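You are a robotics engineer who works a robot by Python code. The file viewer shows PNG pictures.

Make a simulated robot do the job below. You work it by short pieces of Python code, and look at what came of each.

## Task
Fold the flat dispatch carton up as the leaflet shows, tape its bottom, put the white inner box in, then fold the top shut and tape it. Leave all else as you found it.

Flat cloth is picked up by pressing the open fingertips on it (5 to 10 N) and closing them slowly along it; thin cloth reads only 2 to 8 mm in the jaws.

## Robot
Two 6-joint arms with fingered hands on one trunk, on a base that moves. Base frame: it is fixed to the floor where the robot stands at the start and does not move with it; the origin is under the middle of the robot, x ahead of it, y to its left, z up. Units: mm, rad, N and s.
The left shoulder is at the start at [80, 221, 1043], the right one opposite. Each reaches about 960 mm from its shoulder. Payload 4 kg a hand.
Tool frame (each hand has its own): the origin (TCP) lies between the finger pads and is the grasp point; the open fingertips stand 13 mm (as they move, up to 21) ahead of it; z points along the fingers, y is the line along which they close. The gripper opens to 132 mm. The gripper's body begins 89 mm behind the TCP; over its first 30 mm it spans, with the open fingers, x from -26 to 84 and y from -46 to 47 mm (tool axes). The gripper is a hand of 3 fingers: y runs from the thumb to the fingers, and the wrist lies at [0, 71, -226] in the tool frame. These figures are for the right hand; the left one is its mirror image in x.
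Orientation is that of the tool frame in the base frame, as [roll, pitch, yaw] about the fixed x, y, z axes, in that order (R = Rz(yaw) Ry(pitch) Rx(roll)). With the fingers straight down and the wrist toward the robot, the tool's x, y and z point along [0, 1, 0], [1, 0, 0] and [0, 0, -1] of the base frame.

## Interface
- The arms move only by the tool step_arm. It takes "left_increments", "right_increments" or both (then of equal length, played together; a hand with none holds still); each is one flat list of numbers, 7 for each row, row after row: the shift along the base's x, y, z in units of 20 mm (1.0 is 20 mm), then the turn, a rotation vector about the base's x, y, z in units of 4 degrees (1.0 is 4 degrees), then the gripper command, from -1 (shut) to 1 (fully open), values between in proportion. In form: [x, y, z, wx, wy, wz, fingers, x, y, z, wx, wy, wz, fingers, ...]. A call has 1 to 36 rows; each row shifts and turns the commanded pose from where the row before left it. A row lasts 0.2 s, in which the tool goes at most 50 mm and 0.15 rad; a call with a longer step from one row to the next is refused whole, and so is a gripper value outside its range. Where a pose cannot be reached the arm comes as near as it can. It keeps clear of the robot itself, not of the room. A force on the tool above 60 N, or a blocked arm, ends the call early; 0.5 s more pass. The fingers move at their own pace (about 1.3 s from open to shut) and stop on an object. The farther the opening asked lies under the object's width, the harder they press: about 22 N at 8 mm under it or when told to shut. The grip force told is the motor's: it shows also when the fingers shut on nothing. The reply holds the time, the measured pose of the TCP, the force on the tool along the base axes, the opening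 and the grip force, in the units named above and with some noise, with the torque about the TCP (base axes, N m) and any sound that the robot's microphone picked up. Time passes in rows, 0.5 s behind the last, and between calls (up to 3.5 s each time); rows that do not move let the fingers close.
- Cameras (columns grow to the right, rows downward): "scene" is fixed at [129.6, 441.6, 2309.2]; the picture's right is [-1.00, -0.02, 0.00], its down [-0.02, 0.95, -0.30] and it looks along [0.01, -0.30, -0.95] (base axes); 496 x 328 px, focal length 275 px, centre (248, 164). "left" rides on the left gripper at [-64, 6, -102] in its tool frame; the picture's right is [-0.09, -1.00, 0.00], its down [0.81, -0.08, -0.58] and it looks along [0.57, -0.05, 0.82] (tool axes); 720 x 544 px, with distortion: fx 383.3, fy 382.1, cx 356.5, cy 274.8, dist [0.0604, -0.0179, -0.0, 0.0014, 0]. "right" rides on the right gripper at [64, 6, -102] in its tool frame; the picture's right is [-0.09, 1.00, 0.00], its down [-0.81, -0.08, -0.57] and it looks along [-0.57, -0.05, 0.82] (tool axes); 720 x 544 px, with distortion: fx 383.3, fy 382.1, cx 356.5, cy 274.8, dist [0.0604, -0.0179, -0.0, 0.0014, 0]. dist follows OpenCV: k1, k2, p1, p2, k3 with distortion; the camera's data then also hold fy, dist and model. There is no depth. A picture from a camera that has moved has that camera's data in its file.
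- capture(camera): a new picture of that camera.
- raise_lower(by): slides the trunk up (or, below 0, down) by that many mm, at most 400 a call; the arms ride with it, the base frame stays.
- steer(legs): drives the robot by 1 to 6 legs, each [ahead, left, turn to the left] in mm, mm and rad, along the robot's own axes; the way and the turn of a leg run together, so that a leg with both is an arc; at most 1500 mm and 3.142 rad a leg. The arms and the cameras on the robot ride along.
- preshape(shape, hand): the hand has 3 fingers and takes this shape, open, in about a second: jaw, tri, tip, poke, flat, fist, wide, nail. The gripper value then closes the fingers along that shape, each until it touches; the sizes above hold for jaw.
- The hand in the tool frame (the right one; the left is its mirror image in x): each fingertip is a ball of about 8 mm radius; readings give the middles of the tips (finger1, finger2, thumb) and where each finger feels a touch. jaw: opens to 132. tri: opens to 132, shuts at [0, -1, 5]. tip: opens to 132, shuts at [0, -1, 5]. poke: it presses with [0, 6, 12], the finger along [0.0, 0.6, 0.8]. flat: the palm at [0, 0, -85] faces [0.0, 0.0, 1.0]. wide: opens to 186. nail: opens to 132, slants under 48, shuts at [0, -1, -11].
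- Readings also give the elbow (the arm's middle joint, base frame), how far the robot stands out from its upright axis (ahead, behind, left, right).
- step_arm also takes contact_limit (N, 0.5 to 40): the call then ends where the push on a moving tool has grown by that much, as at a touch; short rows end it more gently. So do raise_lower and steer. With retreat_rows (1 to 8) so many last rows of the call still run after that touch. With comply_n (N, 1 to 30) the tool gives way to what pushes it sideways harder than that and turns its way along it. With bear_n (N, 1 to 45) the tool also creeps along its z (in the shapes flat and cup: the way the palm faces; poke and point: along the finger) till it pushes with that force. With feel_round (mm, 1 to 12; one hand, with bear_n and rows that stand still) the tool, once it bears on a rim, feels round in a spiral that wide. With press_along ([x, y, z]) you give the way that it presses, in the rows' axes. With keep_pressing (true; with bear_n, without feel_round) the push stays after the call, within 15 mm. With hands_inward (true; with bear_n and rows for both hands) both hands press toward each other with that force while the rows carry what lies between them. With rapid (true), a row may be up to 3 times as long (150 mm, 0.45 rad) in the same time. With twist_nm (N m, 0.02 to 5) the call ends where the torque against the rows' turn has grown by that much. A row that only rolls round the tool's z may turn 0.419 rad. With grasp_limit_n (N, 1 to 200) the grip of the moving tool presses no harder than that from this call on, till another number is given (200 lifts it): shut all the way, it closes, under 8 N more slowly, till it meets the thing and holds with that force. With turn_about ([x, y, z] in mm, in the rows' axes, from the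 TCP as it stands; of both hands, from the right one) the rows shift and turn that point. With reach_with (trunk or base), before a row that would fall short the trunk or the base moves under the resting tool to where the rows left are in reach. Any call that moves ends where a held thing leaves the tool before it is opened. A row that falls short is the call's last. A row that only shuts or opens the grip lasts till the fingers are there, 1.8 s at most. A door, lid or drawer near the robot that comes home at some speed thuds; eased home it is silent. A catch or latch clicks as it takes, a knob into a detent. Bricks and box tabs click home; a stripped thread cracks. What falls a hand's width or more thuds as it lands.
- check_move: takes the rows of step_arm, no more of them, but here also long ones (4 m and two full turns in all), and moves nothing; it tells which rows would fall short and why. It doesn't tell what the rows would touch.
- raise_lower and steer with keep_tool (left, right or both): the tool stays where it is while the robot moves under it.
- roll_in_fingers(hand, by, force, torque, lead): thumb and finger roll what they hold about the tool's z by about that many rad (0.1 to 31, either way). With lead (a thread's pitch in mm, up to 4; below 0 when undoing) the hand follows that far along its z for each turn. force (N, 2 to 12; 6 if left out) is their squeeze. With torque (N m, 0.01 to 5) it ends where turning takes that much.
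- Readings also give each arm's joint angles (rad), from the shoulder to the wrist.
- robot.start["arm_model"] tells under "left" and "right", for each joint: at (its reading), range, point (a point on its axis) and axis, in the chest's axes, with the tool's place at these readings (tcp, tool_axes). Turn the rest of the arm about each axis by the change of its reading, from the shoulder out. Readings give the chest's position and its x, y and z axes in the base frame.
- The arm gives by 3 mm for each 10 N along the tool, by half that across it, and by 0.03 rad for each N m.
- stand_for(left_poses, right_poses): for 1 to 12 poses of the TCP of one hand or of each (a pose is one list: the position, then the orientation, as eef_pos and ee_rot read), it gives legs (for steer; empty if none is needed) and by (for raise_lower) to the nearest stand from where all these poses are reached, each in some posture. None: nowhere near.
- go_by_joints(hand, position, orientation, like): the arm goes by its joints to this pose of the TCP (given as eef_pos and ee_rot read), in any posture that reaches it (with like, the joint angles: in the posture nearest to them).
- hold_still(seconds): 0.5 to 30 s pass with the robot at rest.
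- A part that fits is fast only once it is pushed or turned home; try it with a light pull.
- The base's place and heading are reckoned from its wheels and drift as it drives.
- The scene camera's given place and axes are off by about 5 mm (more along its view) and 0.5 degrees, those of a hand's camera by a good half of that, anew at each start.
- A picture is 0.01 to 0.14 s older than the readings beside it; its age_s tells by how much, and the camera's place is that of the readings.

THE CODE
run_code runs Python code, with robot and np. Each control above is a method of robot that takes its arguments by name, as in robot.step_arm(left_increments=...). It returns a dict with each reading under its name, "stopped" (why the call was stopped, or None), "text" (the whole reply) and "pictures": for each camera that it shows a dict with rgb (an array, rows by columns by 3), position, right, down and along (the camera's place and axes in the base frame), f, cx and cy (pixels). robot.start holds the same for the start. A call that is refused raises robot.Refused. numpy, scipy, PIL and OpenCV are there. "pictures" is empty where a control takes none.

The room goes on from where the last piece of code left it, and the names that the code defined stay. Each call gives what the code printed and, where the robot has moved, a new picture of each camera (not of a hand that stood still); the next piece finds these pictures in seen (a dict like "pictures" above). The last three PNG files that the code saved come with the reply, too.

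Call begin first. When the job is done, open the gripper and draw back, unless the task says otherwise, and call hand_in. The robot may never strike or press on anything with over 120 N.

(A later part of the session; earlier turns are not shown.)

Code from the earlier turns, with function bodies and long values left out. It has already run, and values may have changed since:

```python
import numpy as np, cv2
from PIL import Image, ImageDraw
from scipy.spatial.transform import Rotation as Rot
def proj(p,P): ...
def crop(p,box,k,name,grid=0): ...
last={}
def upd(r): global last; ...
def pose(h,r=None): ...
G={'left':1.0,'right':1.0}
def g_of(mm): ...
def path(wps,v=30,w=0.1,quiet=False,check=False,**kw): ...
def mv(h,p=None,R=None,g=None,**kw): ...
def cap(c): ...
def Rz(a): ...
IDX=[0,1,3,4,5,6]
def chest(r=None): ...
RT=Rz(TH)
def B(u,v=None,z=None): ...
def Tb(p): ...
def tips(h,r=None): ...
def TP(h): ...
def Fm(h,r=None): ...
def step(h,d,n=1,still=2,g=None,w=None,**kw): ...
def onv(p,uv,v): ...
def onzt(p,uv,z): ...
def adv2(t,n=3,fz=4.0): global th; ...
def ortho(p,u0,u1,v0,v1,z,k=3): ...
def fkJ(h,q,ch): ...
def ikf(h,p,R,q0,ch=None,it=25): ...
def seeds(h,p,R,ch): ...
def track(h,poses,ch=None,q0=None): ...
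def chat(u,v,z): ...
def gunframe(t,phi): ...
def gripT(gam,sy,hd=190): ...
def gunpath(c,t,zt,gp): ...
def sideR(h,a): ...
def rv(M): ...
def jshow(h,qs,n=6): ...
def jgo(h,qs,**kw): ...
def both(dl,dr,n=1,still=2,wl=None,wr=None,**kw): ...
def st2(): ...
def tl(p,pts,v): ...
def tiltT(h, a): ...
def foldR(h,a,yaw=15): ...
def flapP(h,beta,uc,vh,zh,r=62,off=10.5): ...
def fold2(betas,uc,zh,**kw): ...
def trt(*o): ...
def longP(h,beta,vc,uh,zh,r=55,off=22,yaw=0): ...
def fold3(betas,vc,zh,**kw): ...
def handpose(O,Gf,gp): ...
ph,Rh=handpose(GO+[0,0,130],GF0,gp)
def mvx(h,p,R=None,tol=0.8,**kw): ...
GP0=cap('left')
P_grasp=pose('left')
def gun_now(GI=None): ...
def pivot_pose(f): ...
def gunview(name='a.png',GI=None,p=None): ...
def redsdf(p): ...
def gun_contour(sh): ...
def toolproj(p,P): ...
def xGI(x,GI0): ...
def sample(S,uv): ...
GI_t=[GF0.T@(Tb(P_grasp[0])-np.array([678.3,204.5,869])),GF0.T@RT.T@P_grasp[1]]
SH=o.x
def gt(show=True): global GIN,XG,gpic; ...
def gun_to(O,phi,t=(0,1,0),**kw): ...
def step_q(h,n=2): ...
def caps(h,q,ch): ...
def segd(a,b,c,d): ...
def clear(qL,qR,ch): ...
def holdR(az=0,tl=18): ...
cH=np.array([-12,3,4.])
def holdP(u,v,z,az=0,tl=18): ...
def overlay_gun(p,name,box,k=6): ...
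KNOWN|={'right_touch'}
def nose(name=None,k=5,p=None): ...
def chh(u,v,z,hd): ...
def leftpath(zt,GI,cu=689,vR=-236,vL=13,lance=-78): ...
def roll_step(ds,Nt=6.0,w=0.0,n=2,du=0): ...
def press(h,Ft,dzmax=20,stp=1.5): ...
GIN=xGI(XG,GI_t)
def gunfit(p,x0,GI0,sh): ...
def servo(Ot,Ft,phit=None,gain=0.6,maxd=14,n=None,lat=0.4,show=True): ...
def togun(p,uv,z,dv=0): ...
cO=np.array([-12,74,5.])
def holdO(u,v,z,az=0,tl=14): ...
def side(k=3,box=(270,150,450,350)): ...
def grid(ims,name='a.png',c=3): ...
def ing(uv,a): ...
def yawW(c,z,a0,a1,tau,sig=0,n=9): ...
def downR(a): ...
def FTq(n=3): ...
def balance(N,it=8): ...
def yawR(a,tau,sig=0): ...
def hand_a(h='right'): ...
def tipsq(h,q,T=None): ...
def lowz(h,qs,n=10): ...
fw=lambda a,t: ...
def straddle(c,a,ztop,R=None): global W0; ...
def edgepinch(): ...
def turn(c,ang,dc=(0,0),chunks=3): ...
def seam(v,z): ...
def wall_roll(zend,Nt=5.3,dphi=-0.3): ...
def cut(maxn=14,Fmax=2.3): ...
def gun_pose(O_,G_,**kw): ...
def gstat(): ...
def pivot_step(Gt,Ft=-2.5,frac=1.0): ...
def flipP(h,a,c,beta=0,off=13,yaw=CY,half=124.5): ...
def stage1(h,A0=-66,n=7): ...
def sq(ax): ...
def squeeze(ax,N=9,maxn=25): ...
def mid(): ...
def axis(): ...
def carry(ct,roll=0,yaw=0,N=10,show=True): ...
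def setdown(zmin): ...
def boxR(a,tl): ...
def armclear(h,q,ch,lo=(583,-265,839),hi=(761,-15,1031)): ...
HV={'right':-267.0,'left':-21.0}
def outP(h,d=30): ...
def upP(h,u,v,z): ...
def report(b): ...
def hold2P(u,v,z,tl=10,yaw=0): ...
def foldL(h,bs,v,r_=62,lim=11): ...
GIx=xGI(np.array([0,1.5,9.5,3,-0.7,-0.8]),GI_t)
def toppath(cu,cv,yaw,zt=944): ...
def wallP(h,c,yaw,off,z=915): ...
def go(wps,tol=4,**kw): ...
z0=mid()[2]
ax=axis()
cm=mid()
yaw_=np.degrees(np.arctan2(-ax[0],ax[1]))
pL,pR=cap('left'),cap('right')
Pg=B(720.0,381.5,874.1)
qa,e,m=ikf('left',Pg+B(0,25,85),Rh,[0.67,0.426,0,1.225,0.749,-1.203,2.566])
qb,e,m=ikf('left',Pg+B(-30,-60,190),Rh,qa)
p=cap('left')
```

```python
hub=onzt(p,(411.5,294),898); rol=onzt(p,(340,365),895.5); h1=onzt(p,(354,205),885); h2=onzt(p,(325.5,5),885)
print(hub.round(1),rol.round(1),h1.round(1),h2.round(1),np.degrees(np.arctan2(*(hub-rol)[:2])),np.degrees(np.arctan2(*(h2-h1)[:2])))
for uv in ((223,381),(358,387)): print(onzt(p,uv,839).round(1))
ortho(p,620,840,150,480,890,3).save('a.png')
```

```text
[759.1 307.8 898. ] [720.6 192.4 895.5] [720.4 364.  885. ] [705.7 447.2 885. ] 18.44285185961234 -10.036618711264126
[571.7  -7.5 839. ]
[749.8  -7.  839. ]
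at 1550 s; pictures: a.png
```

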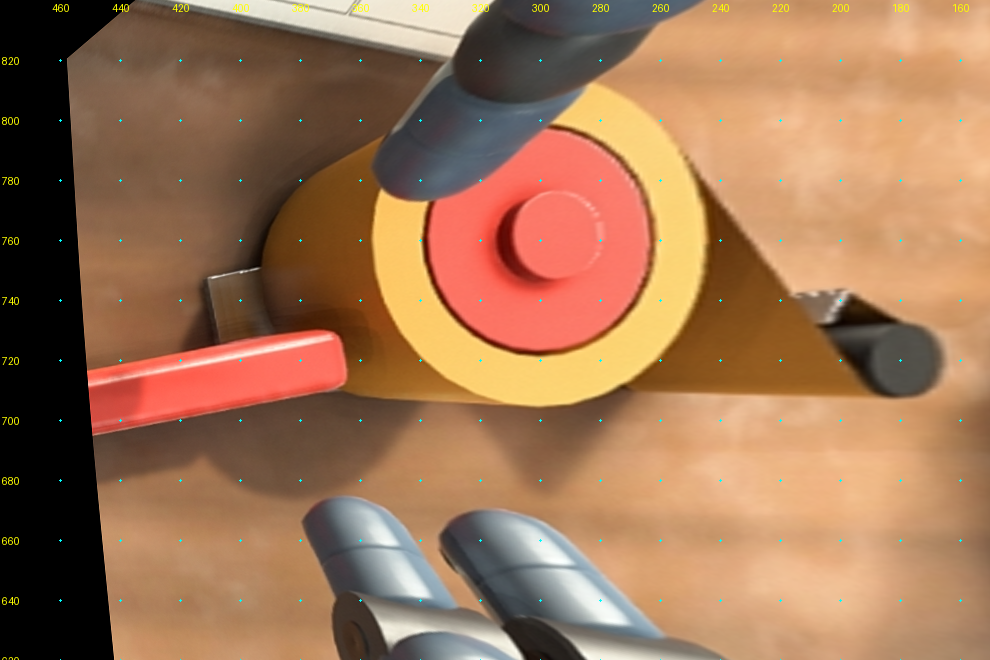

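```python
Rh2=Rz(11.5)@Rh; Pg=B(718.8,381.5,874.1)
print(ikf('left',Pg,Rh2,last['left_joint angles']))
mvx('left',Pg+B(-4,14,45),Rh2); step_q('left',3); FL0=Fm('left').copy()
r=mv('left',Pg+[0,0,3],Rh2,v=8,quiet=True,contact_limit=3); mvx('left',Pg,Rh2); print(Fm('left')-FL0,TP('left'))
a_=cap('left')
r=step('left',(0,0,0),still=10,g=-1); print(r['left_opening'],r['left_finger_force'],Fm('left')-FL0,last.get('left_touch'))
XG=np.zeros(6); gstat(); grid([a_['rgb'],gpic['rgb'],GP0['rgb']],c=3)
```

```text
(array([ 0.588,  0.377,  0.   ,  1.294,  0.552, -1.143,  2.742]), np.float64(0.10744643787248877), 0.26033793905190716)
[0.177 0.527 0.09 ] [717.828 382.106 873.7  ]
18.8 22.2 [-0.142  0.144 -0.07 ] [[-11.4, 10.7, 5.1], [10.3, 11.2, 5.5], [0.2, -11.5, 2.8]]
nose [716.2 192.7 837.4] clr -1.8 tau 1 h [-0.17  0.99  0.01] x [ 0.7  0.2  0.2  3.1 -0.2  1.3] F [-0.3 -0.2  0. ] T [ 0.03  0.07 -0.02] TCP [719. 382. 872.]
at 1564 s; pictures: scene, left
```

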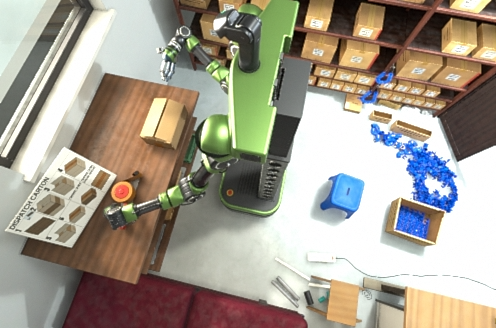

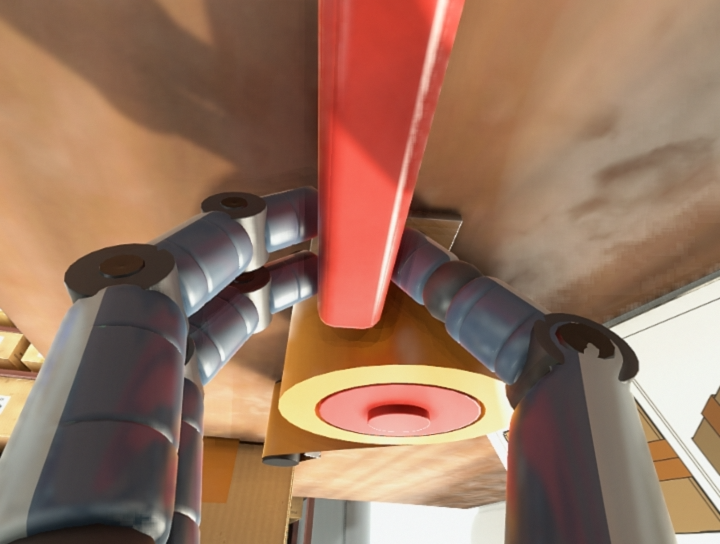

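```python
step('left',(-2,6,1.5),n=8,still=3,w=(0,0,-12.5)); gstat()
O,Gf=gun_now()
for f in (0.0,0.08,0.16,0.24,0.32,0.4,0.48,0.56):
    pivot_step(pivot_pose(f)[1])
```

```text
nose [679.5 201.6 837.6] clr -1.7 tau 1 h [0.01 1.   0.01] x [ 1.   0.6 -1.6  3.5 -0.5  1.2] F [0.8 0.1 0.3] T [0.02 0.05 0.06] TCP [717. 388. 873.]
nose [677.6 203.7 840.2] clr -0.5 tau 8 h [0.03 0.99 0.14] x [ 1.9  2.2 -1.   3.5 -0.6  1. ] F [-0.  -0.1 -2.8] T [0.1  0.11 0.01] TCP [718. 383. 899.]
nose [678.5 204.4 837.8] clr -3.7 tau 12 h [0.07 0.98 0.17] x [ 1.1  2.1 -1.   3.5 -0.9  1. ] F [ 0.6 -0.1 -2.6] T [0.1  0.13 0.  ] TCP [721. 380. 908.]
nose [676.7 204.9 840.4] clr -2.3 tau 18 h [0.12 0.97 0.23] x [ 1.6  2.5 -0.6  3.2 -0.9  1. ] F [ 0.1 -0.3 -2.6] T [0.04 0.13 0.04] TCP [723. 373. 923.]
nose [675.1 204.8 839.6] clr -4.3 tau 24 h [0.15 0.94 0.31] x [ 3.4  3.4 -0.2  4.3 -2.   0.8] F [ 0.1  0.4 -2.8] T [0.1  0.08 0.01] TCP [722. 365. 938.]
nose [673.7 206.5 841.8] clr -3.5 tau 32 h [0.18 0.91 0.36] x [ 3.9  3.2  0.5  3.1 -2.   1.3] F [-0.   0.1 -2.4] T [0.09 0.08 0.03] TCP [720. 358. 951.]
nose [673.7 206.9 840.5] clr -6.1 tau 39 h [0.19 0.89 0.42] x [ 3.9  3.1  0.8  3.4 -2.   1.2] F [ 0.1  0.3 -2.6] T [0.11 0.09 0.03] TCP [715. 352. 961.]
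nose [671.6 206.9 841.4] clr -6.3 tau 46 h [0.2  0.85 0.48] x [ 2.9  2.1  0.8  3.4 -1.5  0.6] F [ 0.2 -0.2 -3. ] T [ 0.11  0.07 -0.03] TCP [708. 343. 973.]
nose [671.7 206.6 842.2] clr -6.4 tau 53 h [0.18 0.81 0.55] x [ 2.5  2.1  0.8  3.4 -1.4  0.6] F [-0.1 -0.5 -2.9] T [ 0.08  0.05 -0.01] TCP [700. 333. 986.]
at 1586 s; pictures: scene, left
```

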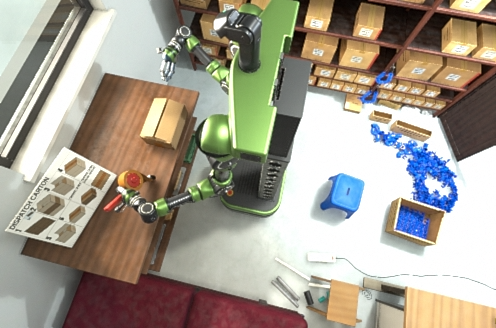

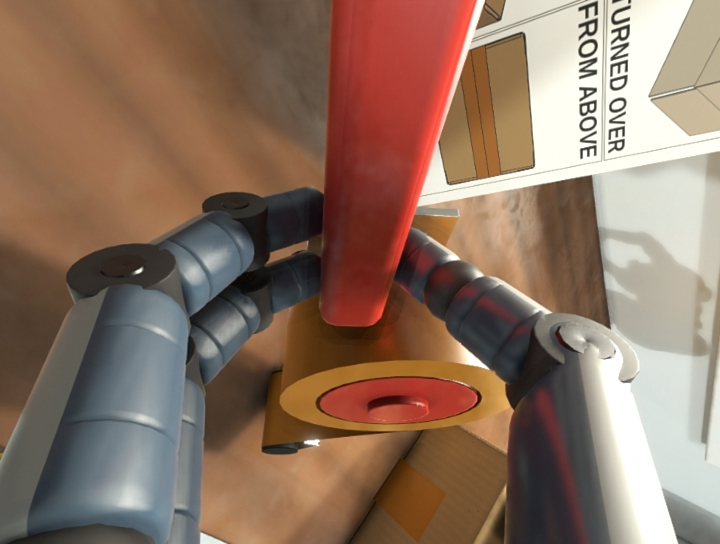

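```python
pivot_step(pivot_pose(0.66)[1])
for f,dz in ((0.78,6),(0.9,10),(1,20)):
    O_,G_,tau=pivot_pose(f); gun_pose(O_+[0,0,dz],G_,v=15,w=0.07); gstat()
gun_to([662,170,1010],15); gt()
ch=chest()
qh0,e,m=ikf('right',*holdP(680,-290,1060,10,20),[0.3,-0.2,0,2.0,1.2,-1.3,0.6]); print(qh0,e,m)
W=[holdP(680,-290,1060,10,20),holdP(676,-200,1030,10,14),holdP(672,-100,1010,10,12),holdP(672,-100,953,10,12)]
m,Q=track('right',W,q0=qh0); print(m,Q.round(2)); jshow('right',[qh0],6)
```

```text
nose [669.5 203.4 843.9] clr -5.7 tau 62 h [0.18 0.77 0.62] x [ 1.7  1.2  0.5  3.3 -1.2  0.4] F [-0.1  0.  -2.6] T [0.05 0.09 0.02] TCP [689. 320. 996.]
nose [682.9 225.4 888.2] clr 37.6 tau 74 h [0.09 0.64 0.76] x [ 1.4  4.3  3.7  2.7 -0.9  1.6] F [ 0.3 -0.1 -3.9] T [0.25 0.07 0.03] TCP [ 679.  313. 1059.]
nose [678.3 210.4 920. ] clr 69.1 tau 81 h [0.08 0.62 0.78] x [ 1.2  3.1  4.4  3.2 -0.8  1.1] F [ 0.2  0.1 -4.5] T [0.22 0.03 0.  ] TCP [ 665.  298. 1091.]
nose [673.3 209.1 944.4] clr 93.4 tau 89 h [0.03 0.57 0.82] x [ 0.2  1.5  4.5  3.7 -0.9  0.7] F [ 0.1  0.2 -4. ] T [ 0.28 -0.    0.03] TCP [ 644.  289. 1118.]
roller [ 663.9  167.6 1009.6] phi 15.6 lean 0.0 yaw -0.0 x [ 0.4  1.3  4.2  3.3 -1.   0.7] e 0.6 F [ 0.  -0.5 -4.3] T [0.2  0.05 0.03]
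[ 0.352 -0.215  0.     2.181  1.195 -1.387  0.704] 0.04528689852488833 0.3848353409571805
0.3848353409571805 [[ 0.35 -0.22  0.    2.18  1.2  -1.39  0.7 ]
 [ 0.04 -0.32  0.    2.11  1.19 -1.    0.55]
 [-0.34 -0.3   0.    2.02  1.06 -0.61  0.64]
 [-0.34 -0.3   0.    1.84  1.3  -0.55  0.36]]
   [ 672. -281. 1073.] wr [ 579. -475. 1172.] el [ 286. -333. 1060.]
   [ 683. -280. 1061.] wr [ 557. -453. 1162.] el [ 259. -318. 1054.]
   [ 688. -282. 1057.] wr [ 533. -431. 1155.] el [ 231. -304. 1051.]
   [ 687. -285. 1061.] wr [ 509. -412. 1151.] el [ 202. -293. 1051.]
   [ 680. -287. 1073.] wr [ 483. -393. 1150.] el [ 172. -282. 1053.]
at 1600 s; pictures: scene, left
```

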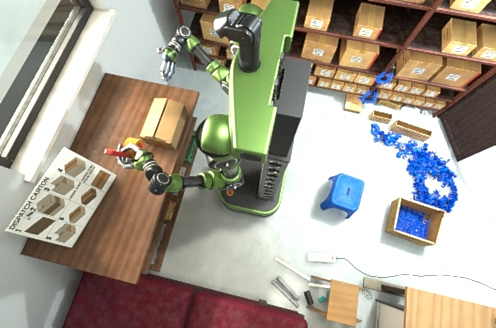

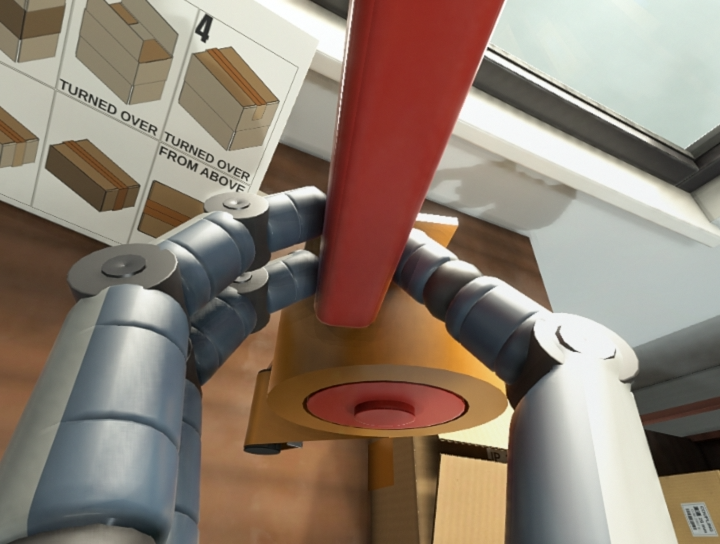

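```python
jgo('right',[qh0]); go({'right':W[1:3]},v=18); step_q('right',3); FR0=Fm('right').copy(); print(tips('right').round(1))
mvx('right',*holdP(672,-100,990,10,12))
for k in range(24):
    F=Fm('right')-FR0; z=tips('right')[:,2].min()
    if F[2]>9 or z<949: break
    step('right',(0,0,-4 if z>962 else -1.2),still=2); print(round(z),(Fm('right')-FR0).round(1),end=' | ')
print(); print(tips('right').round(1))
```

```text
right at [ 678.178 -286.936 1072.7  ] [0.356, -0.223, 0.0, 2.19, 1.197, -1.393, 0.7]
[[ 676.8  -97.2 1032.2]
 [ 672.   -98.9 1010.3]
 [ 672.3  -94.2 1021.7]]
993 [ 0.1  0.2 -0.3] | 990 [-0.3 -0.4 -0.2] | 986 [ 0.  -0.3 -0.4] | 981 [ 0.1 -0.8  1.8] | 977 [ 0.8 -0.6  2.1] | 974 [ 1.2 -0.1  2.5] | 970 [ 1.5 -0.5  2.9] | 967 [ 1.1 -1.1  3.2] | 963 [ 0.9 -0.6  3.7] | 959 [ 0.3 -1.4  3.3] | 958 [ 1.4 -0.1  3.6] | 955 [1.1 0.1 3.9] | 955 [1.4 0.2 4.2] | 953 [0.7 0.2 4.4] | 952 [ 2.3 -0.5  4.6] | 950 [ 2.1 -0.7  5. ] | 950 [ 1.3 -1.3  7.8] | 951 [ 1.6 -0.1 10.8] | 
[[ 677.4 -101.   973.3]
 [ 672.8 -101.9  950.8]
 [ 673.   -98.1  962.7]]
at 1628 s; pictures: scene, right
```

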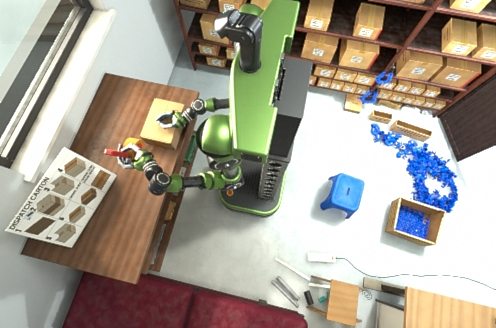

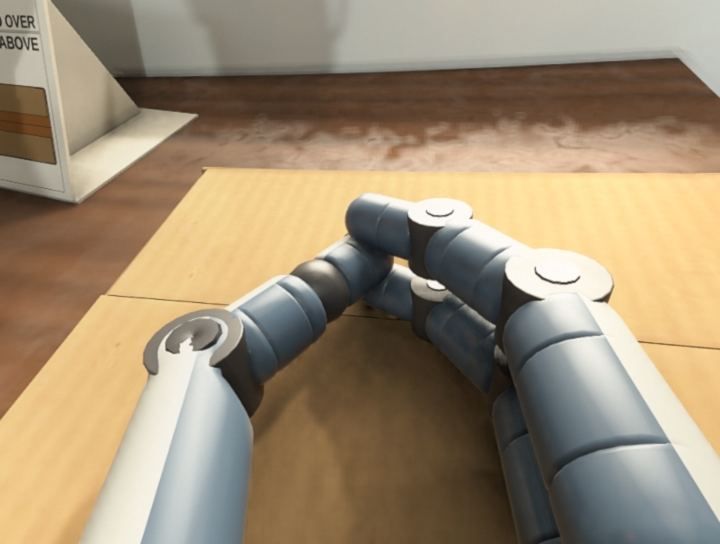

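```python
p=seen['right']; ZTOP=943.5
S=np.array([onzt(p,uv,ZTOP) for uv in ((105,295),(228,305),(640,343),(719,349))]); print(S.round(1),onzt(p,(203,168),ZTOP).round(1)); SF=np.polyfit(S[:,1],S[:,0],1); print(SF)
gun_to([662,90,1060],5); gun_to([662,-60,1060],0); gt(); gun_to([662,-232,1050],0); gt()
print(last['left_joint angles'],clear(np.array(last['left_joint angles']),np.array(last['right_joint angles']),chest()))
gun_to([662,-232,975],0); O,Gf,phi=gt(); step_q('left',4); FG=Fm('left').copy(); print(FG)
crop(gpic,(180,330,540,544),3,'a.png')
```

```text
[[ 662.9   -2.8  943.5]
 [ 662.4  -51.4  943.5]
 [ 660.7 -179.6  943.5]
 [ 660.9 -198.4  943.5]] [750.5  -1.  943.5]
[  0.011 662.941]
roller [ 662.4  109.6 1042.3] phi 8.4 lean 0.3 yaw 0.0 x [ 0.7  1.1  4.   3.2 -1.3  0.7] e 0.5 F [ 0.2  0.2 -4.2] T [ 0.14 -0.02  0.01]
roller [ 666.6   93.6 1041. ] phi 8.2 lean -0.0 yaw -0.2 x [ 0.6  1.1  4.   3.6 -1.3  0.7] e 0.5 F [ 0.  -0.1 -4. ] T [ 0.12 -0.02  0.04]
[0.108, -0.115, 0.0, 2.562, 0.949, -1.246, 1.395] 221.50855044382098
roller [ 669.3 -227.2  977.3] phi -2.3 lean -2.1 yaw -1.0 x [-0.2  3.3  6.2  1.6 -0.9  2.4] e 0.5 F [-0.   0.2 -3.9] T [0.08 0.04 0.02]
[ 0.04   0.151 -4.11 ]
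at 1645 s; pictures: scene, left, a.png
```

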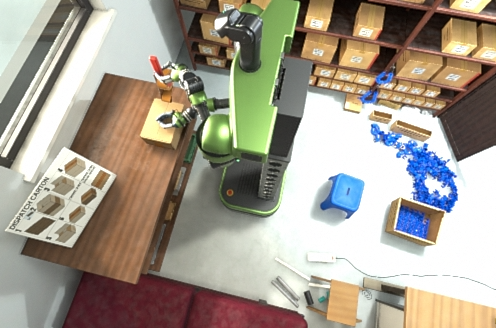

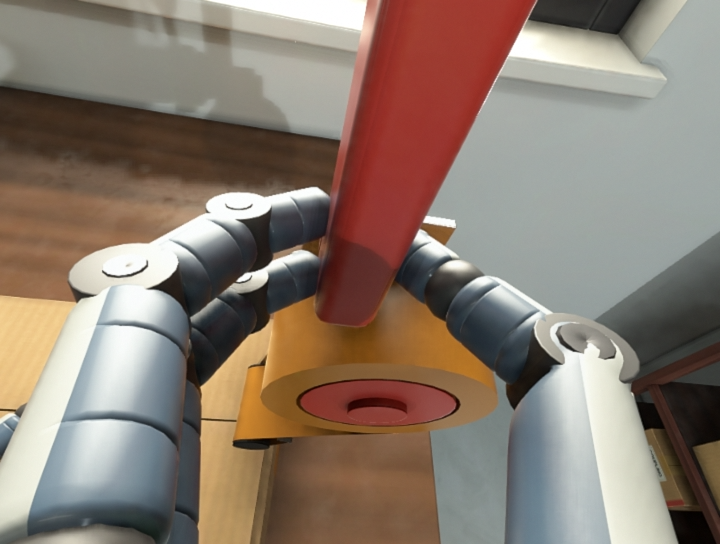

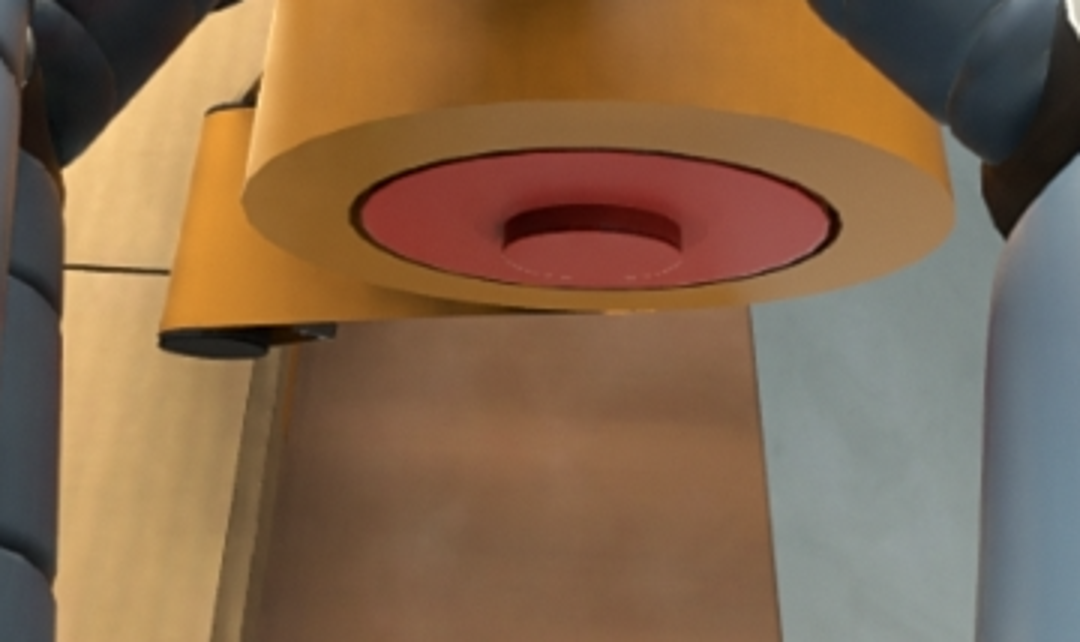

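```python
_upd0=upd
def upd(r):
    global last
    last=r
    for l in r['text'].split('\n'):
        if l.startswith('heard') or 'out of reach' in l: print('   !!',l[:170])
    return r
def gun_to(O,phi,t=(0,1,0),**kw):
    P=handpose(np.array(O,float),gunframe(t,phi),GIN); r=go({'left':[P]},tol=6,**kw); step_q('left'); return r
both((0,0,0),(0,0,0),still=3); print(Fm('right')-FR0,tips('right').round(1).tolist(),last['right_fingertips'])
a_=cap('right'); crop(cap('scene'),(120,40,220,160),7,'b.png'); Image.fromarray(a_['rgb']).save('a.png')
print(onzt(gpic,(202,419),ZTOP).round(1),onzt(gpic,(235,420),ZTOP).round(1),onzt(gpic,(263,452),ZTOP).round(1),onzt(gpic,(250,540),ZTOP).round(1))
```

```text
[ 1.542  0.789 10.56 ] [[678.6, -99.9, 974.3], [674.1, -101.8, 950.3], [673.8, -99.3, 962.4]] [[12.6, 1.3, 3.9], [-11.8, 2.3, 4.0], [0.1, -0.2, 1.8]]
[ 661.9 -184.6  943.5] [ 662.3 -208.3  943.5] [ 641.2 -232.4  943.5] [ 589.9 -232.7  943.5]
at 1648 s; pictures: scene, b.png, a.png
```

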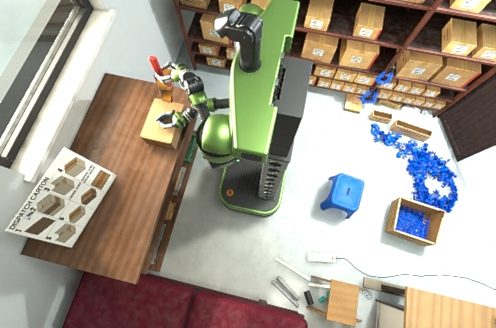

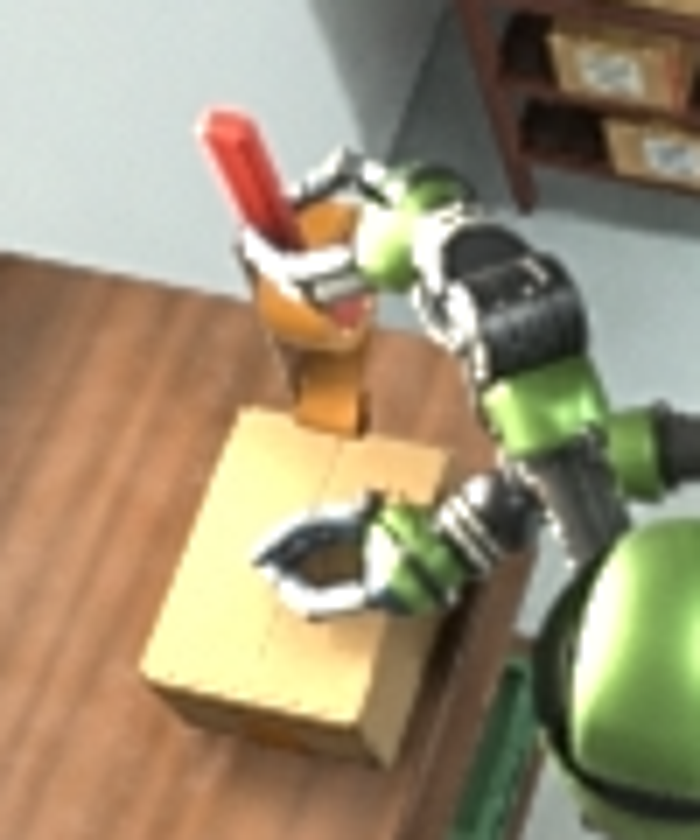

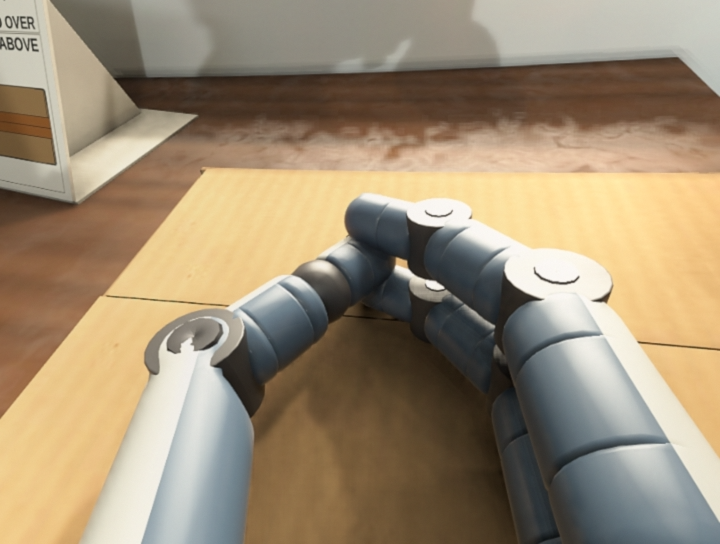

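```python
def seam(v,z): return np.array([663.0+0.008*v,v,z])
TD=np.array([0.008,1,0]); TD/=np.linalg.norm(TD)
gun_to(seam(-222,970),0,TD); gt(); gun_to(seam(-222,964),0,TD); gt(); a_=nose()
for k in range(10):
    if Fm('left')[2]-FG[2]>1.0: break
    step('left',(0,0,-1.2),still=3)
gt(); b_=nose(); grid([a_,b_],c=2)
O,Gf=gun_now(); print('roller ends px',proj(gpic,B(O+Gf@[0,0,-27.5])),'seam on roller axis', onzt(gpic,(215,418),ZTOP))
```

```text
roller [ 658.4 -219.9  968.7] phi -0.4 lean 0.6 yaw -0.9 x [-0.8  2.7  6.4  1.7 -0.8  1.8] e 0.4 F [ 0.2  0.  -4.1] T [ 0.09  0.02 -0.02]
roller [ 661.3 -220.9  965.6] phi -0.1 lean 0.2 yaw -0.5 x [-0.9  2.6  6.3  2.3 -0.9  1.6] e 0.4 F [-0.2 -0.1 -3.8] T [ 0.06 -0.01 -0.01]
roller [ 659.8 -221.8  960.6] phi -0.0 lean 0.2 yaw -0.5 x [-0.8  2.7  6.5  2.  -0.9  1.7] e 0.5 F [ 0.2 -0.3 -2.3] T [ 0.09 -0.    0.03]
roller ends px [249.603 446.781] seam on roller axis [ 651.895 -193.38   943.5  ]
at 1660 s; pictures: scene, left, a.png
```

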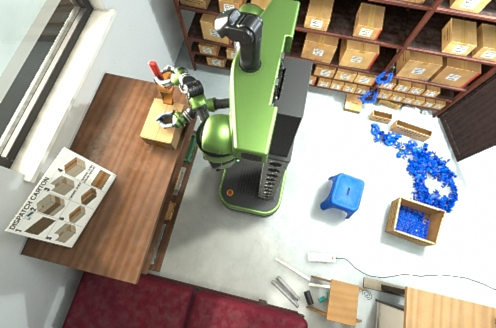

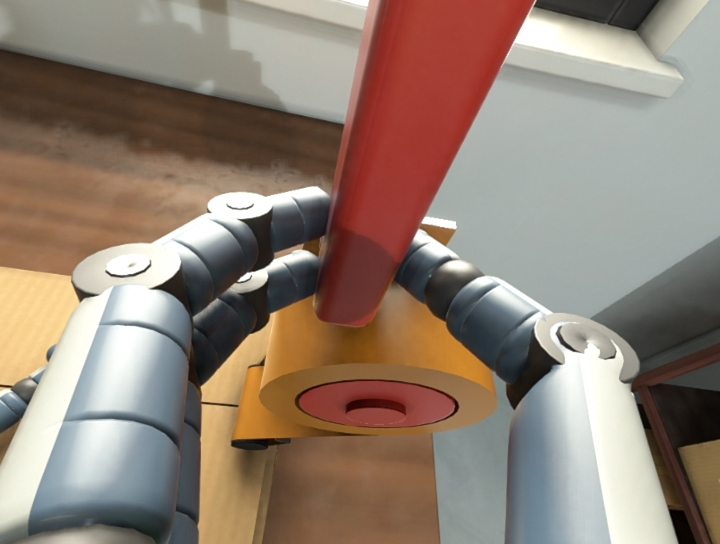

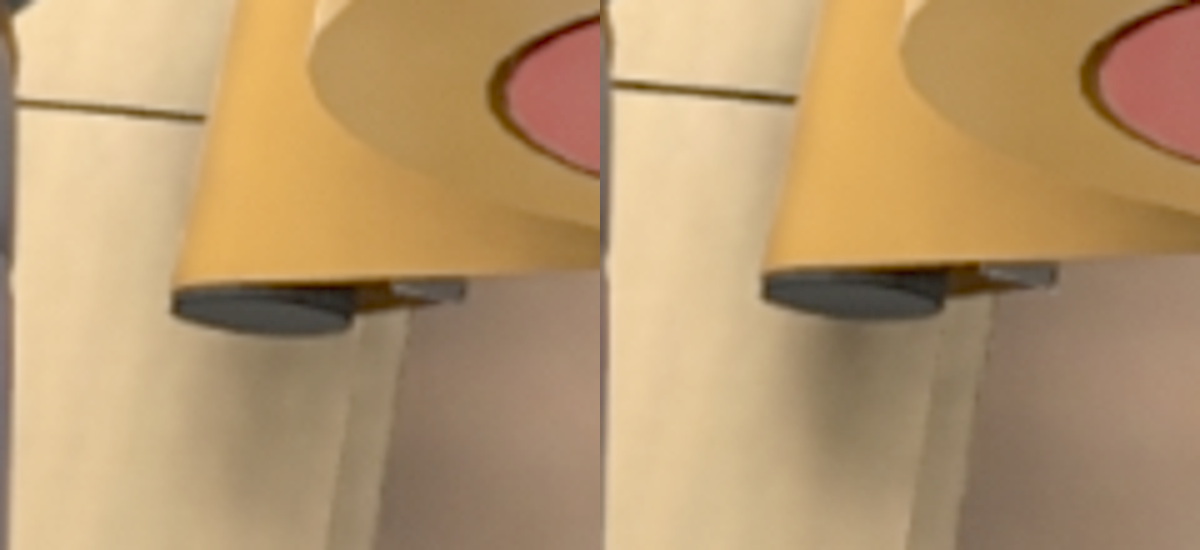

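```python
for k in range(8):
    if Fm('left')[2]-FG[2]>6: break
    step('left',(0,0,-0.9),still=3); print((Fm('left')-FG).round(1))
gt(); ims=[nose(k=4)]
for k in range(5):
    O,Gf=gun_now()
    if O[1]>-182: break
    O,Gf,phi=roll_step(min(12,-176-O[1]),6.5)
ims.append(nose(k=4)); grid(ims,c=2); print(Fm('right')-FR0)
```

```text
[ 0.  -0.6  1.5]
[-0.  -0.5  3.1]
   !! heard: rip
  > heard: rip
[-0.4 -0.9  5.1]
[-0.1 -1.   6.9]
roller [ 662.4 -219.2  963.6] phi -0.8 lean -0.7 yaw -0.2 x [-0.6  3.6  7.2  0.5 -0.6  2.7] e 0.6 F [-0.1 -0.8  2.8] T [ 0.19 -0.02 -0.04]
   !! heard: rip
  > heard: rip
roller [ 664.1 -205.8  961.4] phi -1.1 lean -0.9 yaw -0.6 x [-0.9  3.5  7.4  1.  -0.6  2.5] e 0.6 F [ 0.3 -0.5  3.1] T [ 0.19  0.01 -0.02]
   !! heard: rip
  > heard: rip
roller [ 663.8 -194.5  960.1] phi -1.0 lean -0.9 yaw -0.7 x [-1.   3.6  7.4  1.4 -0.7  2.3] e 0.5 F [ 0.1 -0.5  2.7] T [ 0.15 -0.02 -0.01]
roller [ 664.3 -182.1  960.2] phi -1.0 lean -0.7 yaw -0.8 x [-1.1  3.4  7.4  1.2 -0.9  2.1] e 0.4 F [ 0.2 -0.9  3.4] T [ 0.16 -0.01 -0.03]
   !! heard: rip
  > heard: rip
roller [ 662.7 -176.4  960.9] phi -1.1 lean -0.7 yaw -0.8 x [-1.1  3.4  7.5  1.6 -0.9  1.9] e 0.4 F [-0.1 -0.7  2.1] T [ 0.14 -0.    0.01]
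[ 1.667 -0.012  8.39 ]
at 1675 s; pictures: scene, left, a.png
```

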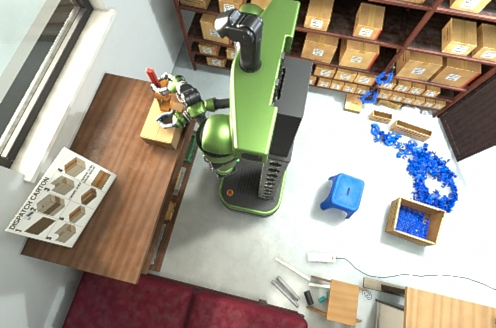

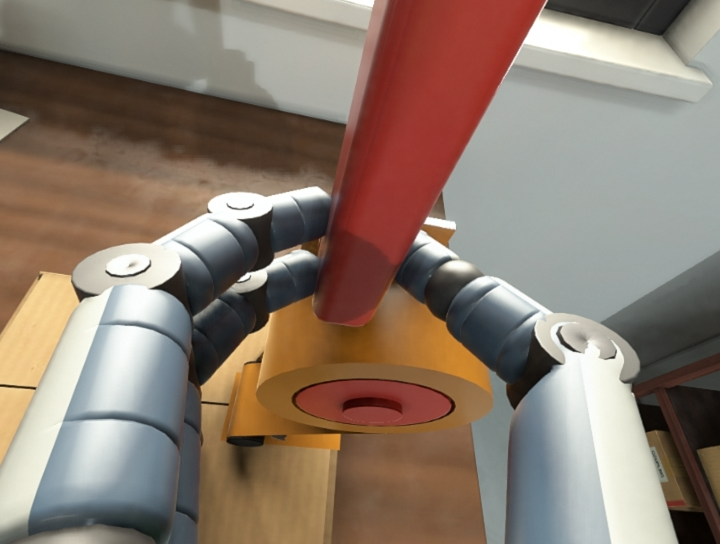

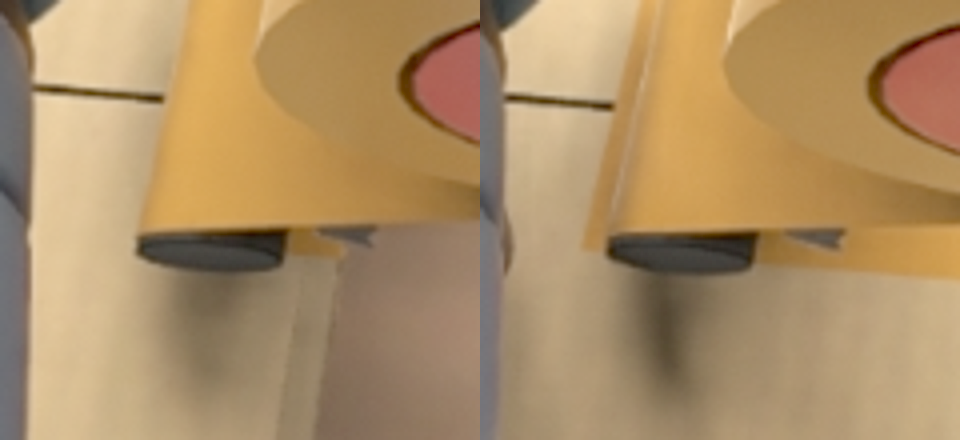

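```python
step('right',(0,0,7),n=3); print((Fm('right')-FR0).round(1),(Fm('left')-FG).round(1))
step('right',(-70,0,1),n=7); print((Fm('right')-FR0).round(1),tips('right').round(1).tolist(),last['right_joint angles'])
press('right',7); gt()
```

```text
[ 0.1 -0.6 -0.3] [-0.1 -1.   6.4]
[-0.1 -0.5 -0.4] [[605.3, -97.9, 977.4], [601.2, -99.8, 953.4], [600.4, -98.7, 965.3]] [-0.45, -0.469, 0.0, 1.967, 1.354, -0.433, 0.3]
right [[605.8, -97.9, 975.1], [601.8, -99.8, 951.1], [600.4, -99.7, 963.9]] [ 0.785 -0.389  8.96 ]
roller [ 662.8 -176.4  960.5] phi -1.1 lean -0.6 yaw -1.1 x [-1.4  3.3  7.5  2.  -0.8  1.7] e 0.5 F [ 0.1 -0.5  1.8] T [ 0.21 -0.03  0.  ]
at 1689 s; pictures: scene, right
```

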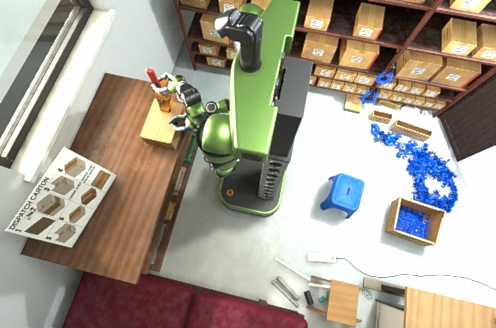

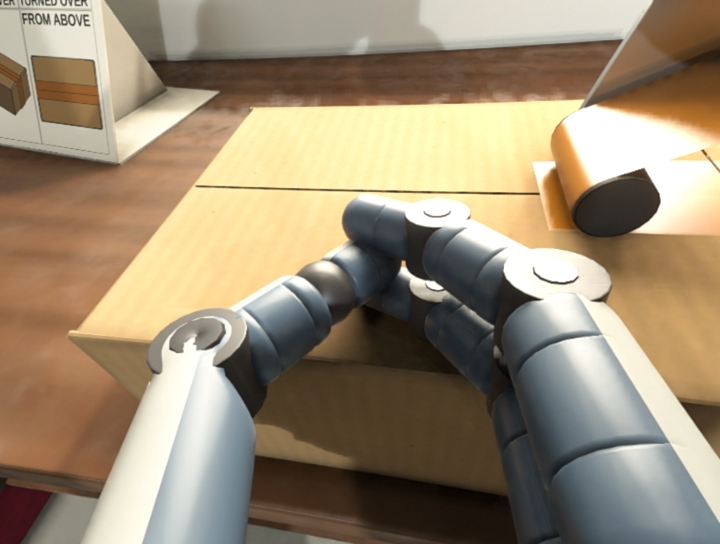

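```python
ims=[]
for k in range(14):
    O,Gf=gun_now()
    if O[1]>-24: break
    O,Gf,phi=roll_step(min(15,-18-O[1]),6.5)
    if 'out of reach' in last['text']: break
    if k%4==3: ims.append(nose(k=3))
ims.append(nose(k=3)); grid(ims,c=3); print(Fm('right')-FR0,last['left_joint angles'])
Image.fromarray(cap('right')['rgb']).save('b.png')
```

```text
roller [ 662.3 -160.6  959.4] phi -0.9 lean -0.3 yaw -1.1 x [-1.4  2.9  7.3  2.8 -1.1  1.2] e 0.4 F [ 0.1 -0.4  1.7] T [0.21 0.   0.02]
   !! heard: rip
  > heard: rip
roller [ 662.7 -146.2  960.5] phi -1.3 lean -0.2 yaw -1.0 x [-1.4  2.8  7.6  2.6 -1.2  1.2] e 0.4 F [ 0.1 -0.7  2.8] T [ 0.17 -0.   -0.03]
   !! heard: rip
  > heard: rip
roller [ 663.3 -133.4  959.1] phi -0.7 lean -0.4 yaw -1.3 x [-1.5  2.9  7.1  3.5 -1.4  0.9] e 0.4 F [-0.3 -1.1  3.9] T [ 0.18 -0.03  0.01]
   !! heard: rip
  > heard: rip
roller [ 684.3 -140.8  939.5] phi 5.1 lean -4.5 yaw -6.0 x [-6.9  7.1  1.5 22.3 -4.1 -2.5] e 2.6 F [-0.2 -0.6  2. ] T [ 0.2  -0.01 -0.01]
roller [ 670.9 -103.2  957.2] phi -0.0 lean -2.0 yaw -2.3 x [-2.8  4.6  6.4  4.6 -1.5  1.4] e 0.8 F [-0.1 -0.4  2. ] T [ 0.2  -0.01  0.01]
   !! heard: rip
  > heard: rip
roller [667.5 -86.6 959.4] phi -1.0 lean -1.3 yaw -1.1 x [-1.5  3.8  7.3  3.4 -1.2  1.4] e 0.8 F [-0.2 -0.6  3.4] T [ 0.17 -0.06  0.03]
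   !! heard: rip
  > heard: rip
roller [664.1 -74.  959.7] phi -1.1 lean -1.0 yaw -0.4 x [-0.9  3.7  7.4  3.3 -1.1  1.5] e 0.8 F [-0.1 -0.7  1.7] T [ 0.18 -0.02 -0.02]
   !! heard: rip
  > heard: rip
roller [666.4 -53.  959.6] phi -1.6 lean -1.5 yaw 2.1 x [ 1.6  4.4  7.8  4.8 -0.3  1.7] e 1.9 F [-0.  -0.5  1.8] T [ 0.17 -0.02 -0.04]
roller [667.3 -40.3 959.3] phi -1.5 lean -1.9 yaw 1.6 x [ 1.3  4.8  7.9  4.1 -0.2  2. ] e 1.8 F [-0.1 -0.5  3. ] T [0.15 0.01 0.02]
   !! heard: rip
  > heard: rip
roller [663.9 -22.2 958.8] phi -2.0 lean -1.1 yaw 2.2 x [ 1.8  4.   8.2  4.  -0.3  1.5] e 1.7 F [-0.2 -0.8  2.1] T [ 0.17 -0.    0.01]
[-0.109 -0.952  8.39 ] [-0.508, -0.178, 0.0, 2.363, 0.323, -0.848, 1.628]
at 1714 s; pictures: scene, left, a.png, b.png
```

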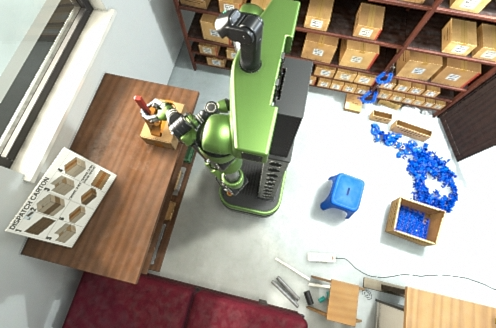

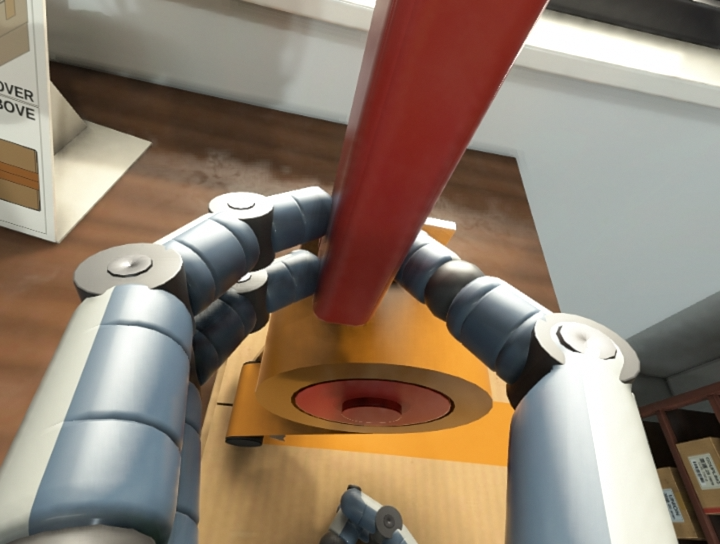

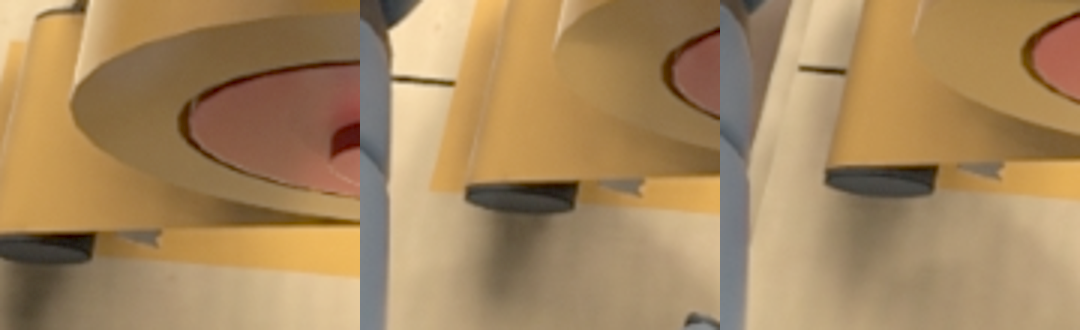

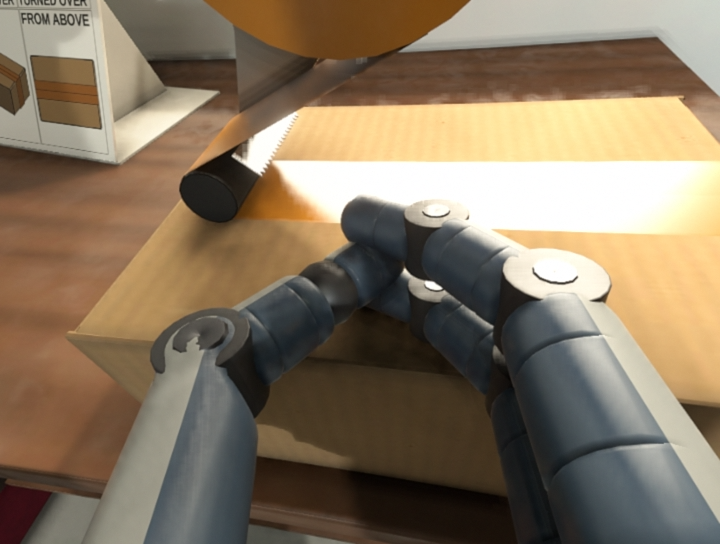

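```python
def gt(show=True):
    global XG,GIN,gpic
    best=None
    for k in range(3):
        pic=cap('left'); x,e=gunfit(pic,XG,GI_t,SH)
        if best is None or e<best[1]: best=(x,e,pic)
        if e<1.0: break
    x,e,gpic=best
    if e<1.6 and np.abs(x-XG).max()<9: XG=x
    else: print('   (tracker kept old fit, e=%.1f)'%e)
    GIN=xGI(XG,GI_t); O,Gf=gun_now()
    phi=np.degrees(np.arctan2(Gf[1,0],Gf[2,0])); lean=np.degrees(np.arcsin(Gf[0,0])); yaw=np.degrees(np.arctan2(Gf[1,2],Gf[0,2]))
    if show: print('roller',O.round(1),'phi %.1f lean %.1f yaw %.1f'%(phi,lean,yaw),'x',XG.round(1),'e %.1f'%e,'F',(Fm('left')-FG).round(1),'T',Tb(last['left_ft_torque']).round(2))
    return O,Gf,phi
KNOWN.add('heard')
XG=np.array([-1.2,3.3,7.6,3,-1,1.4]); gt()
def interp(P0,Ps,n=4):
    W=[];cur=P0
    for P in Ps:
        for f in np.linspace(0,1,n+1)[1:]:
            W.append((cur[0]+(P[0]-cur[0])*f,Rot.from_rotvec(Rot.from_matrix(P[1]@cur[1].T).as_rotvec()*f).as_matrix()@cur[1]))
        cur=P
    return W
p0,R0=pose('right'); Wr=[(p0+[0,0,22],R0),(B(606,-70,990),holdR(3,18)),holdO(599,-52,975,0,16),holdO(599,-52,952,0,14)]
W=interp((p0,R0),Wr); m,Q=track('right',W,q0=last['right_joint angles']); qL=np.array(last['left_joint angles'])
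for P,q in zip(W,Q): print(Tb(P[0]).round(0),q[IDX].round(2),round(clear(qL,q,chest())))
path({'right':Wr},v=15,check=True);
```

```text
roller [664.  -22.7 959.3] phi -1.9 lean -1.0 yaw 1.8 x [ 1.4  3.9  8.2  3.5 -0.4  1.5] e 1.5 F [-0.2 -0.9  6.2] T [ 0.17 -0.    0.01]
[599. -99. 970.] [-0.44 -0.46  1.97  1.35 -0.44  0.31] 73
[599. -99. 975.] [-0.44 -0.47  1.99  1.32 -0.45  0.34] 68
[599. -99. 981.] [-0.44 -0.47  2.    1.29 -0.45  0.37] 63
[599. -99. 986.] [-0.44 -0.47  2.02  1.26 -0.46  0.41] 58
[601. -91. 987.] [-0.5  -0.46  2.03  1.08 -0.39  0.61] 50
[603. -84. 988.] [-0.56 -0.44  2.04  0.85 -0.35  0.87] 43
[604. -77. 989.] [-0.61 -0.42  2.05  0.58 -0.34  1.17] 37
[606. -70. 990.] [-0.65 -0.39  2.06  0.32 -0.35  1.45] 32
[604. -47. 989.] [-0.75 -0.36  2.02  0.02 -0.33  1.75] 33
[602. -24. 989.] [-0.83 -0.31  1.98 -0.26 -0.34  2.03] 35
[600.  -1. 988.] [-0.9  -0.27  1.94 -0.49 -0.37  2.26] 40
[598.  22. 988.] [-0.96 -0.22  1.89 -0.67 -0.4   2.43] 47
[597.  22. 982.] [-0.96 -0.22  1.87 -0.72 -0.38  2.48] 53
[597.  22. 976.] [-0.96 -0.22  1.84 -0.77 -0.36  2.54] 60
[597.  22. 971.] [-0.96 -0.22  1.82 -0.84 -0.35  2.59] 66
[597.  22. 965.] [-0.97 -0.22  1.8  -0.91 -0.33  2.66] 72
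every row is in reach
right fingertips at the last pose, as now bent (base frame): [[597.0, -103.0, 970.0], [590.0, -102.0, 947.0], [590.0, -101.0, 960.0]]
at 1718 s; pictures: scene
```

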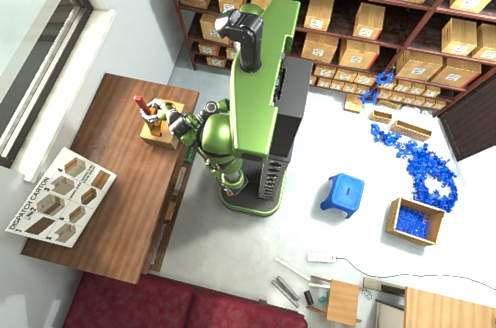

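```python
go({'right':Wr[:3]},v=15,w=0.07); step('right',(0,0,0),still=9,g=1.0); print(last['right_opening'])
mvx('right',*holdO(599,-52,957)); press('right',8); gt()
Image.fromarray(side(3,(330,60,600,330))).save('a.png')
```

```text
Traceback (most recent call last):
  File "code229", line 1, in <module>
    go({'right':Wr[:3]},v=15,w=0.07); step('right',(0,0,0),still=9,g=1.0); print(last['right_opening'])
    ~~^^^^^^^^^^^^^^^^^^^^^^^^^^^^^^
  File "code213", line 7, in go
    if r['stopped'] or err>tol: raise RuntimeError('move fell short by %.1f: %s'%(err,[l for l in r['text'].split('\n') if 'reach' in l or 'stop' in l]))
                                ^^^^^^^^^^^^^^^^^^^^^^^^^^^^^^^^^^^^^^^^^^^^^^^^^^^^^^^^^^^^^^^^^^^^^^^^^^^^^^^^^^^^^^^^^^^^^^^^^^^^^^^^^^^^^^^^^^^^^^^^^
RuntimeError: move fell short by 5.9: ['stops so far: 3, the hardest at 62 N']
at 1723 s; pictures: scene, right
```

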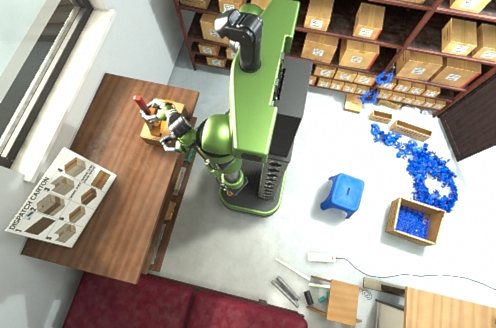

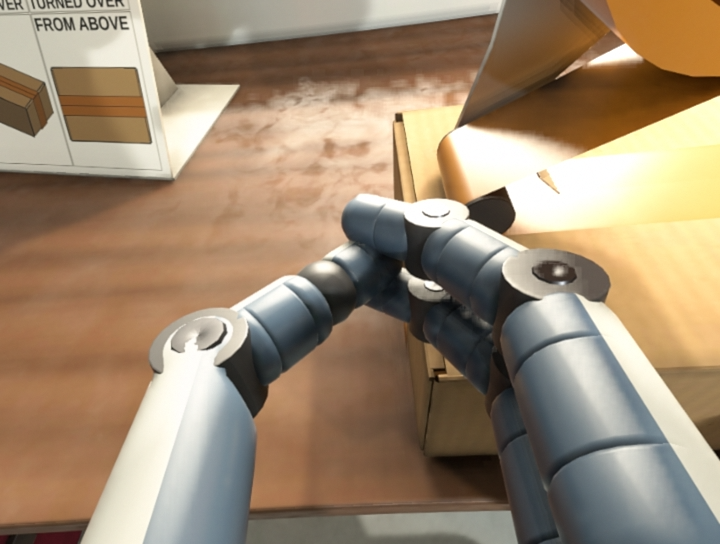

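```python
print(TP('right'),last['right_joint angles'],Fm('right'))
step('right',(0,0,0),still=9,g=1.0); print(last['right_opening'])
mvx('right',*holdO(599,-52,957)); press('right',8); gt()
Image.fromarray(side(3,(330,60,600,330))).save('a.png')
```

```text
[598.513  21.314 982.1  ] [-0.967, -0.218, 0.0, 1.883, -0.693, -0.4, 2.471] [ 0.729 -0.564 -0.5  ]
131.6
right [[603.1, -50.5, 973.1], [597.6, -51.9, 949.7], [598.9, 98.4, 958.5]] [ 1.657 -0.505  8.45 ]
roller [665.  -22.  959.7] phi -2.1 lean -1.0 yaw 1.1 x [ 0.7  3.8  8.3  3.2 -0.7  1.6] e 1.1 F [-0.  -0.2  5.9] T [0.18 0.02 0.02]
at 1736 s; pictures: scene, right, a.png
```

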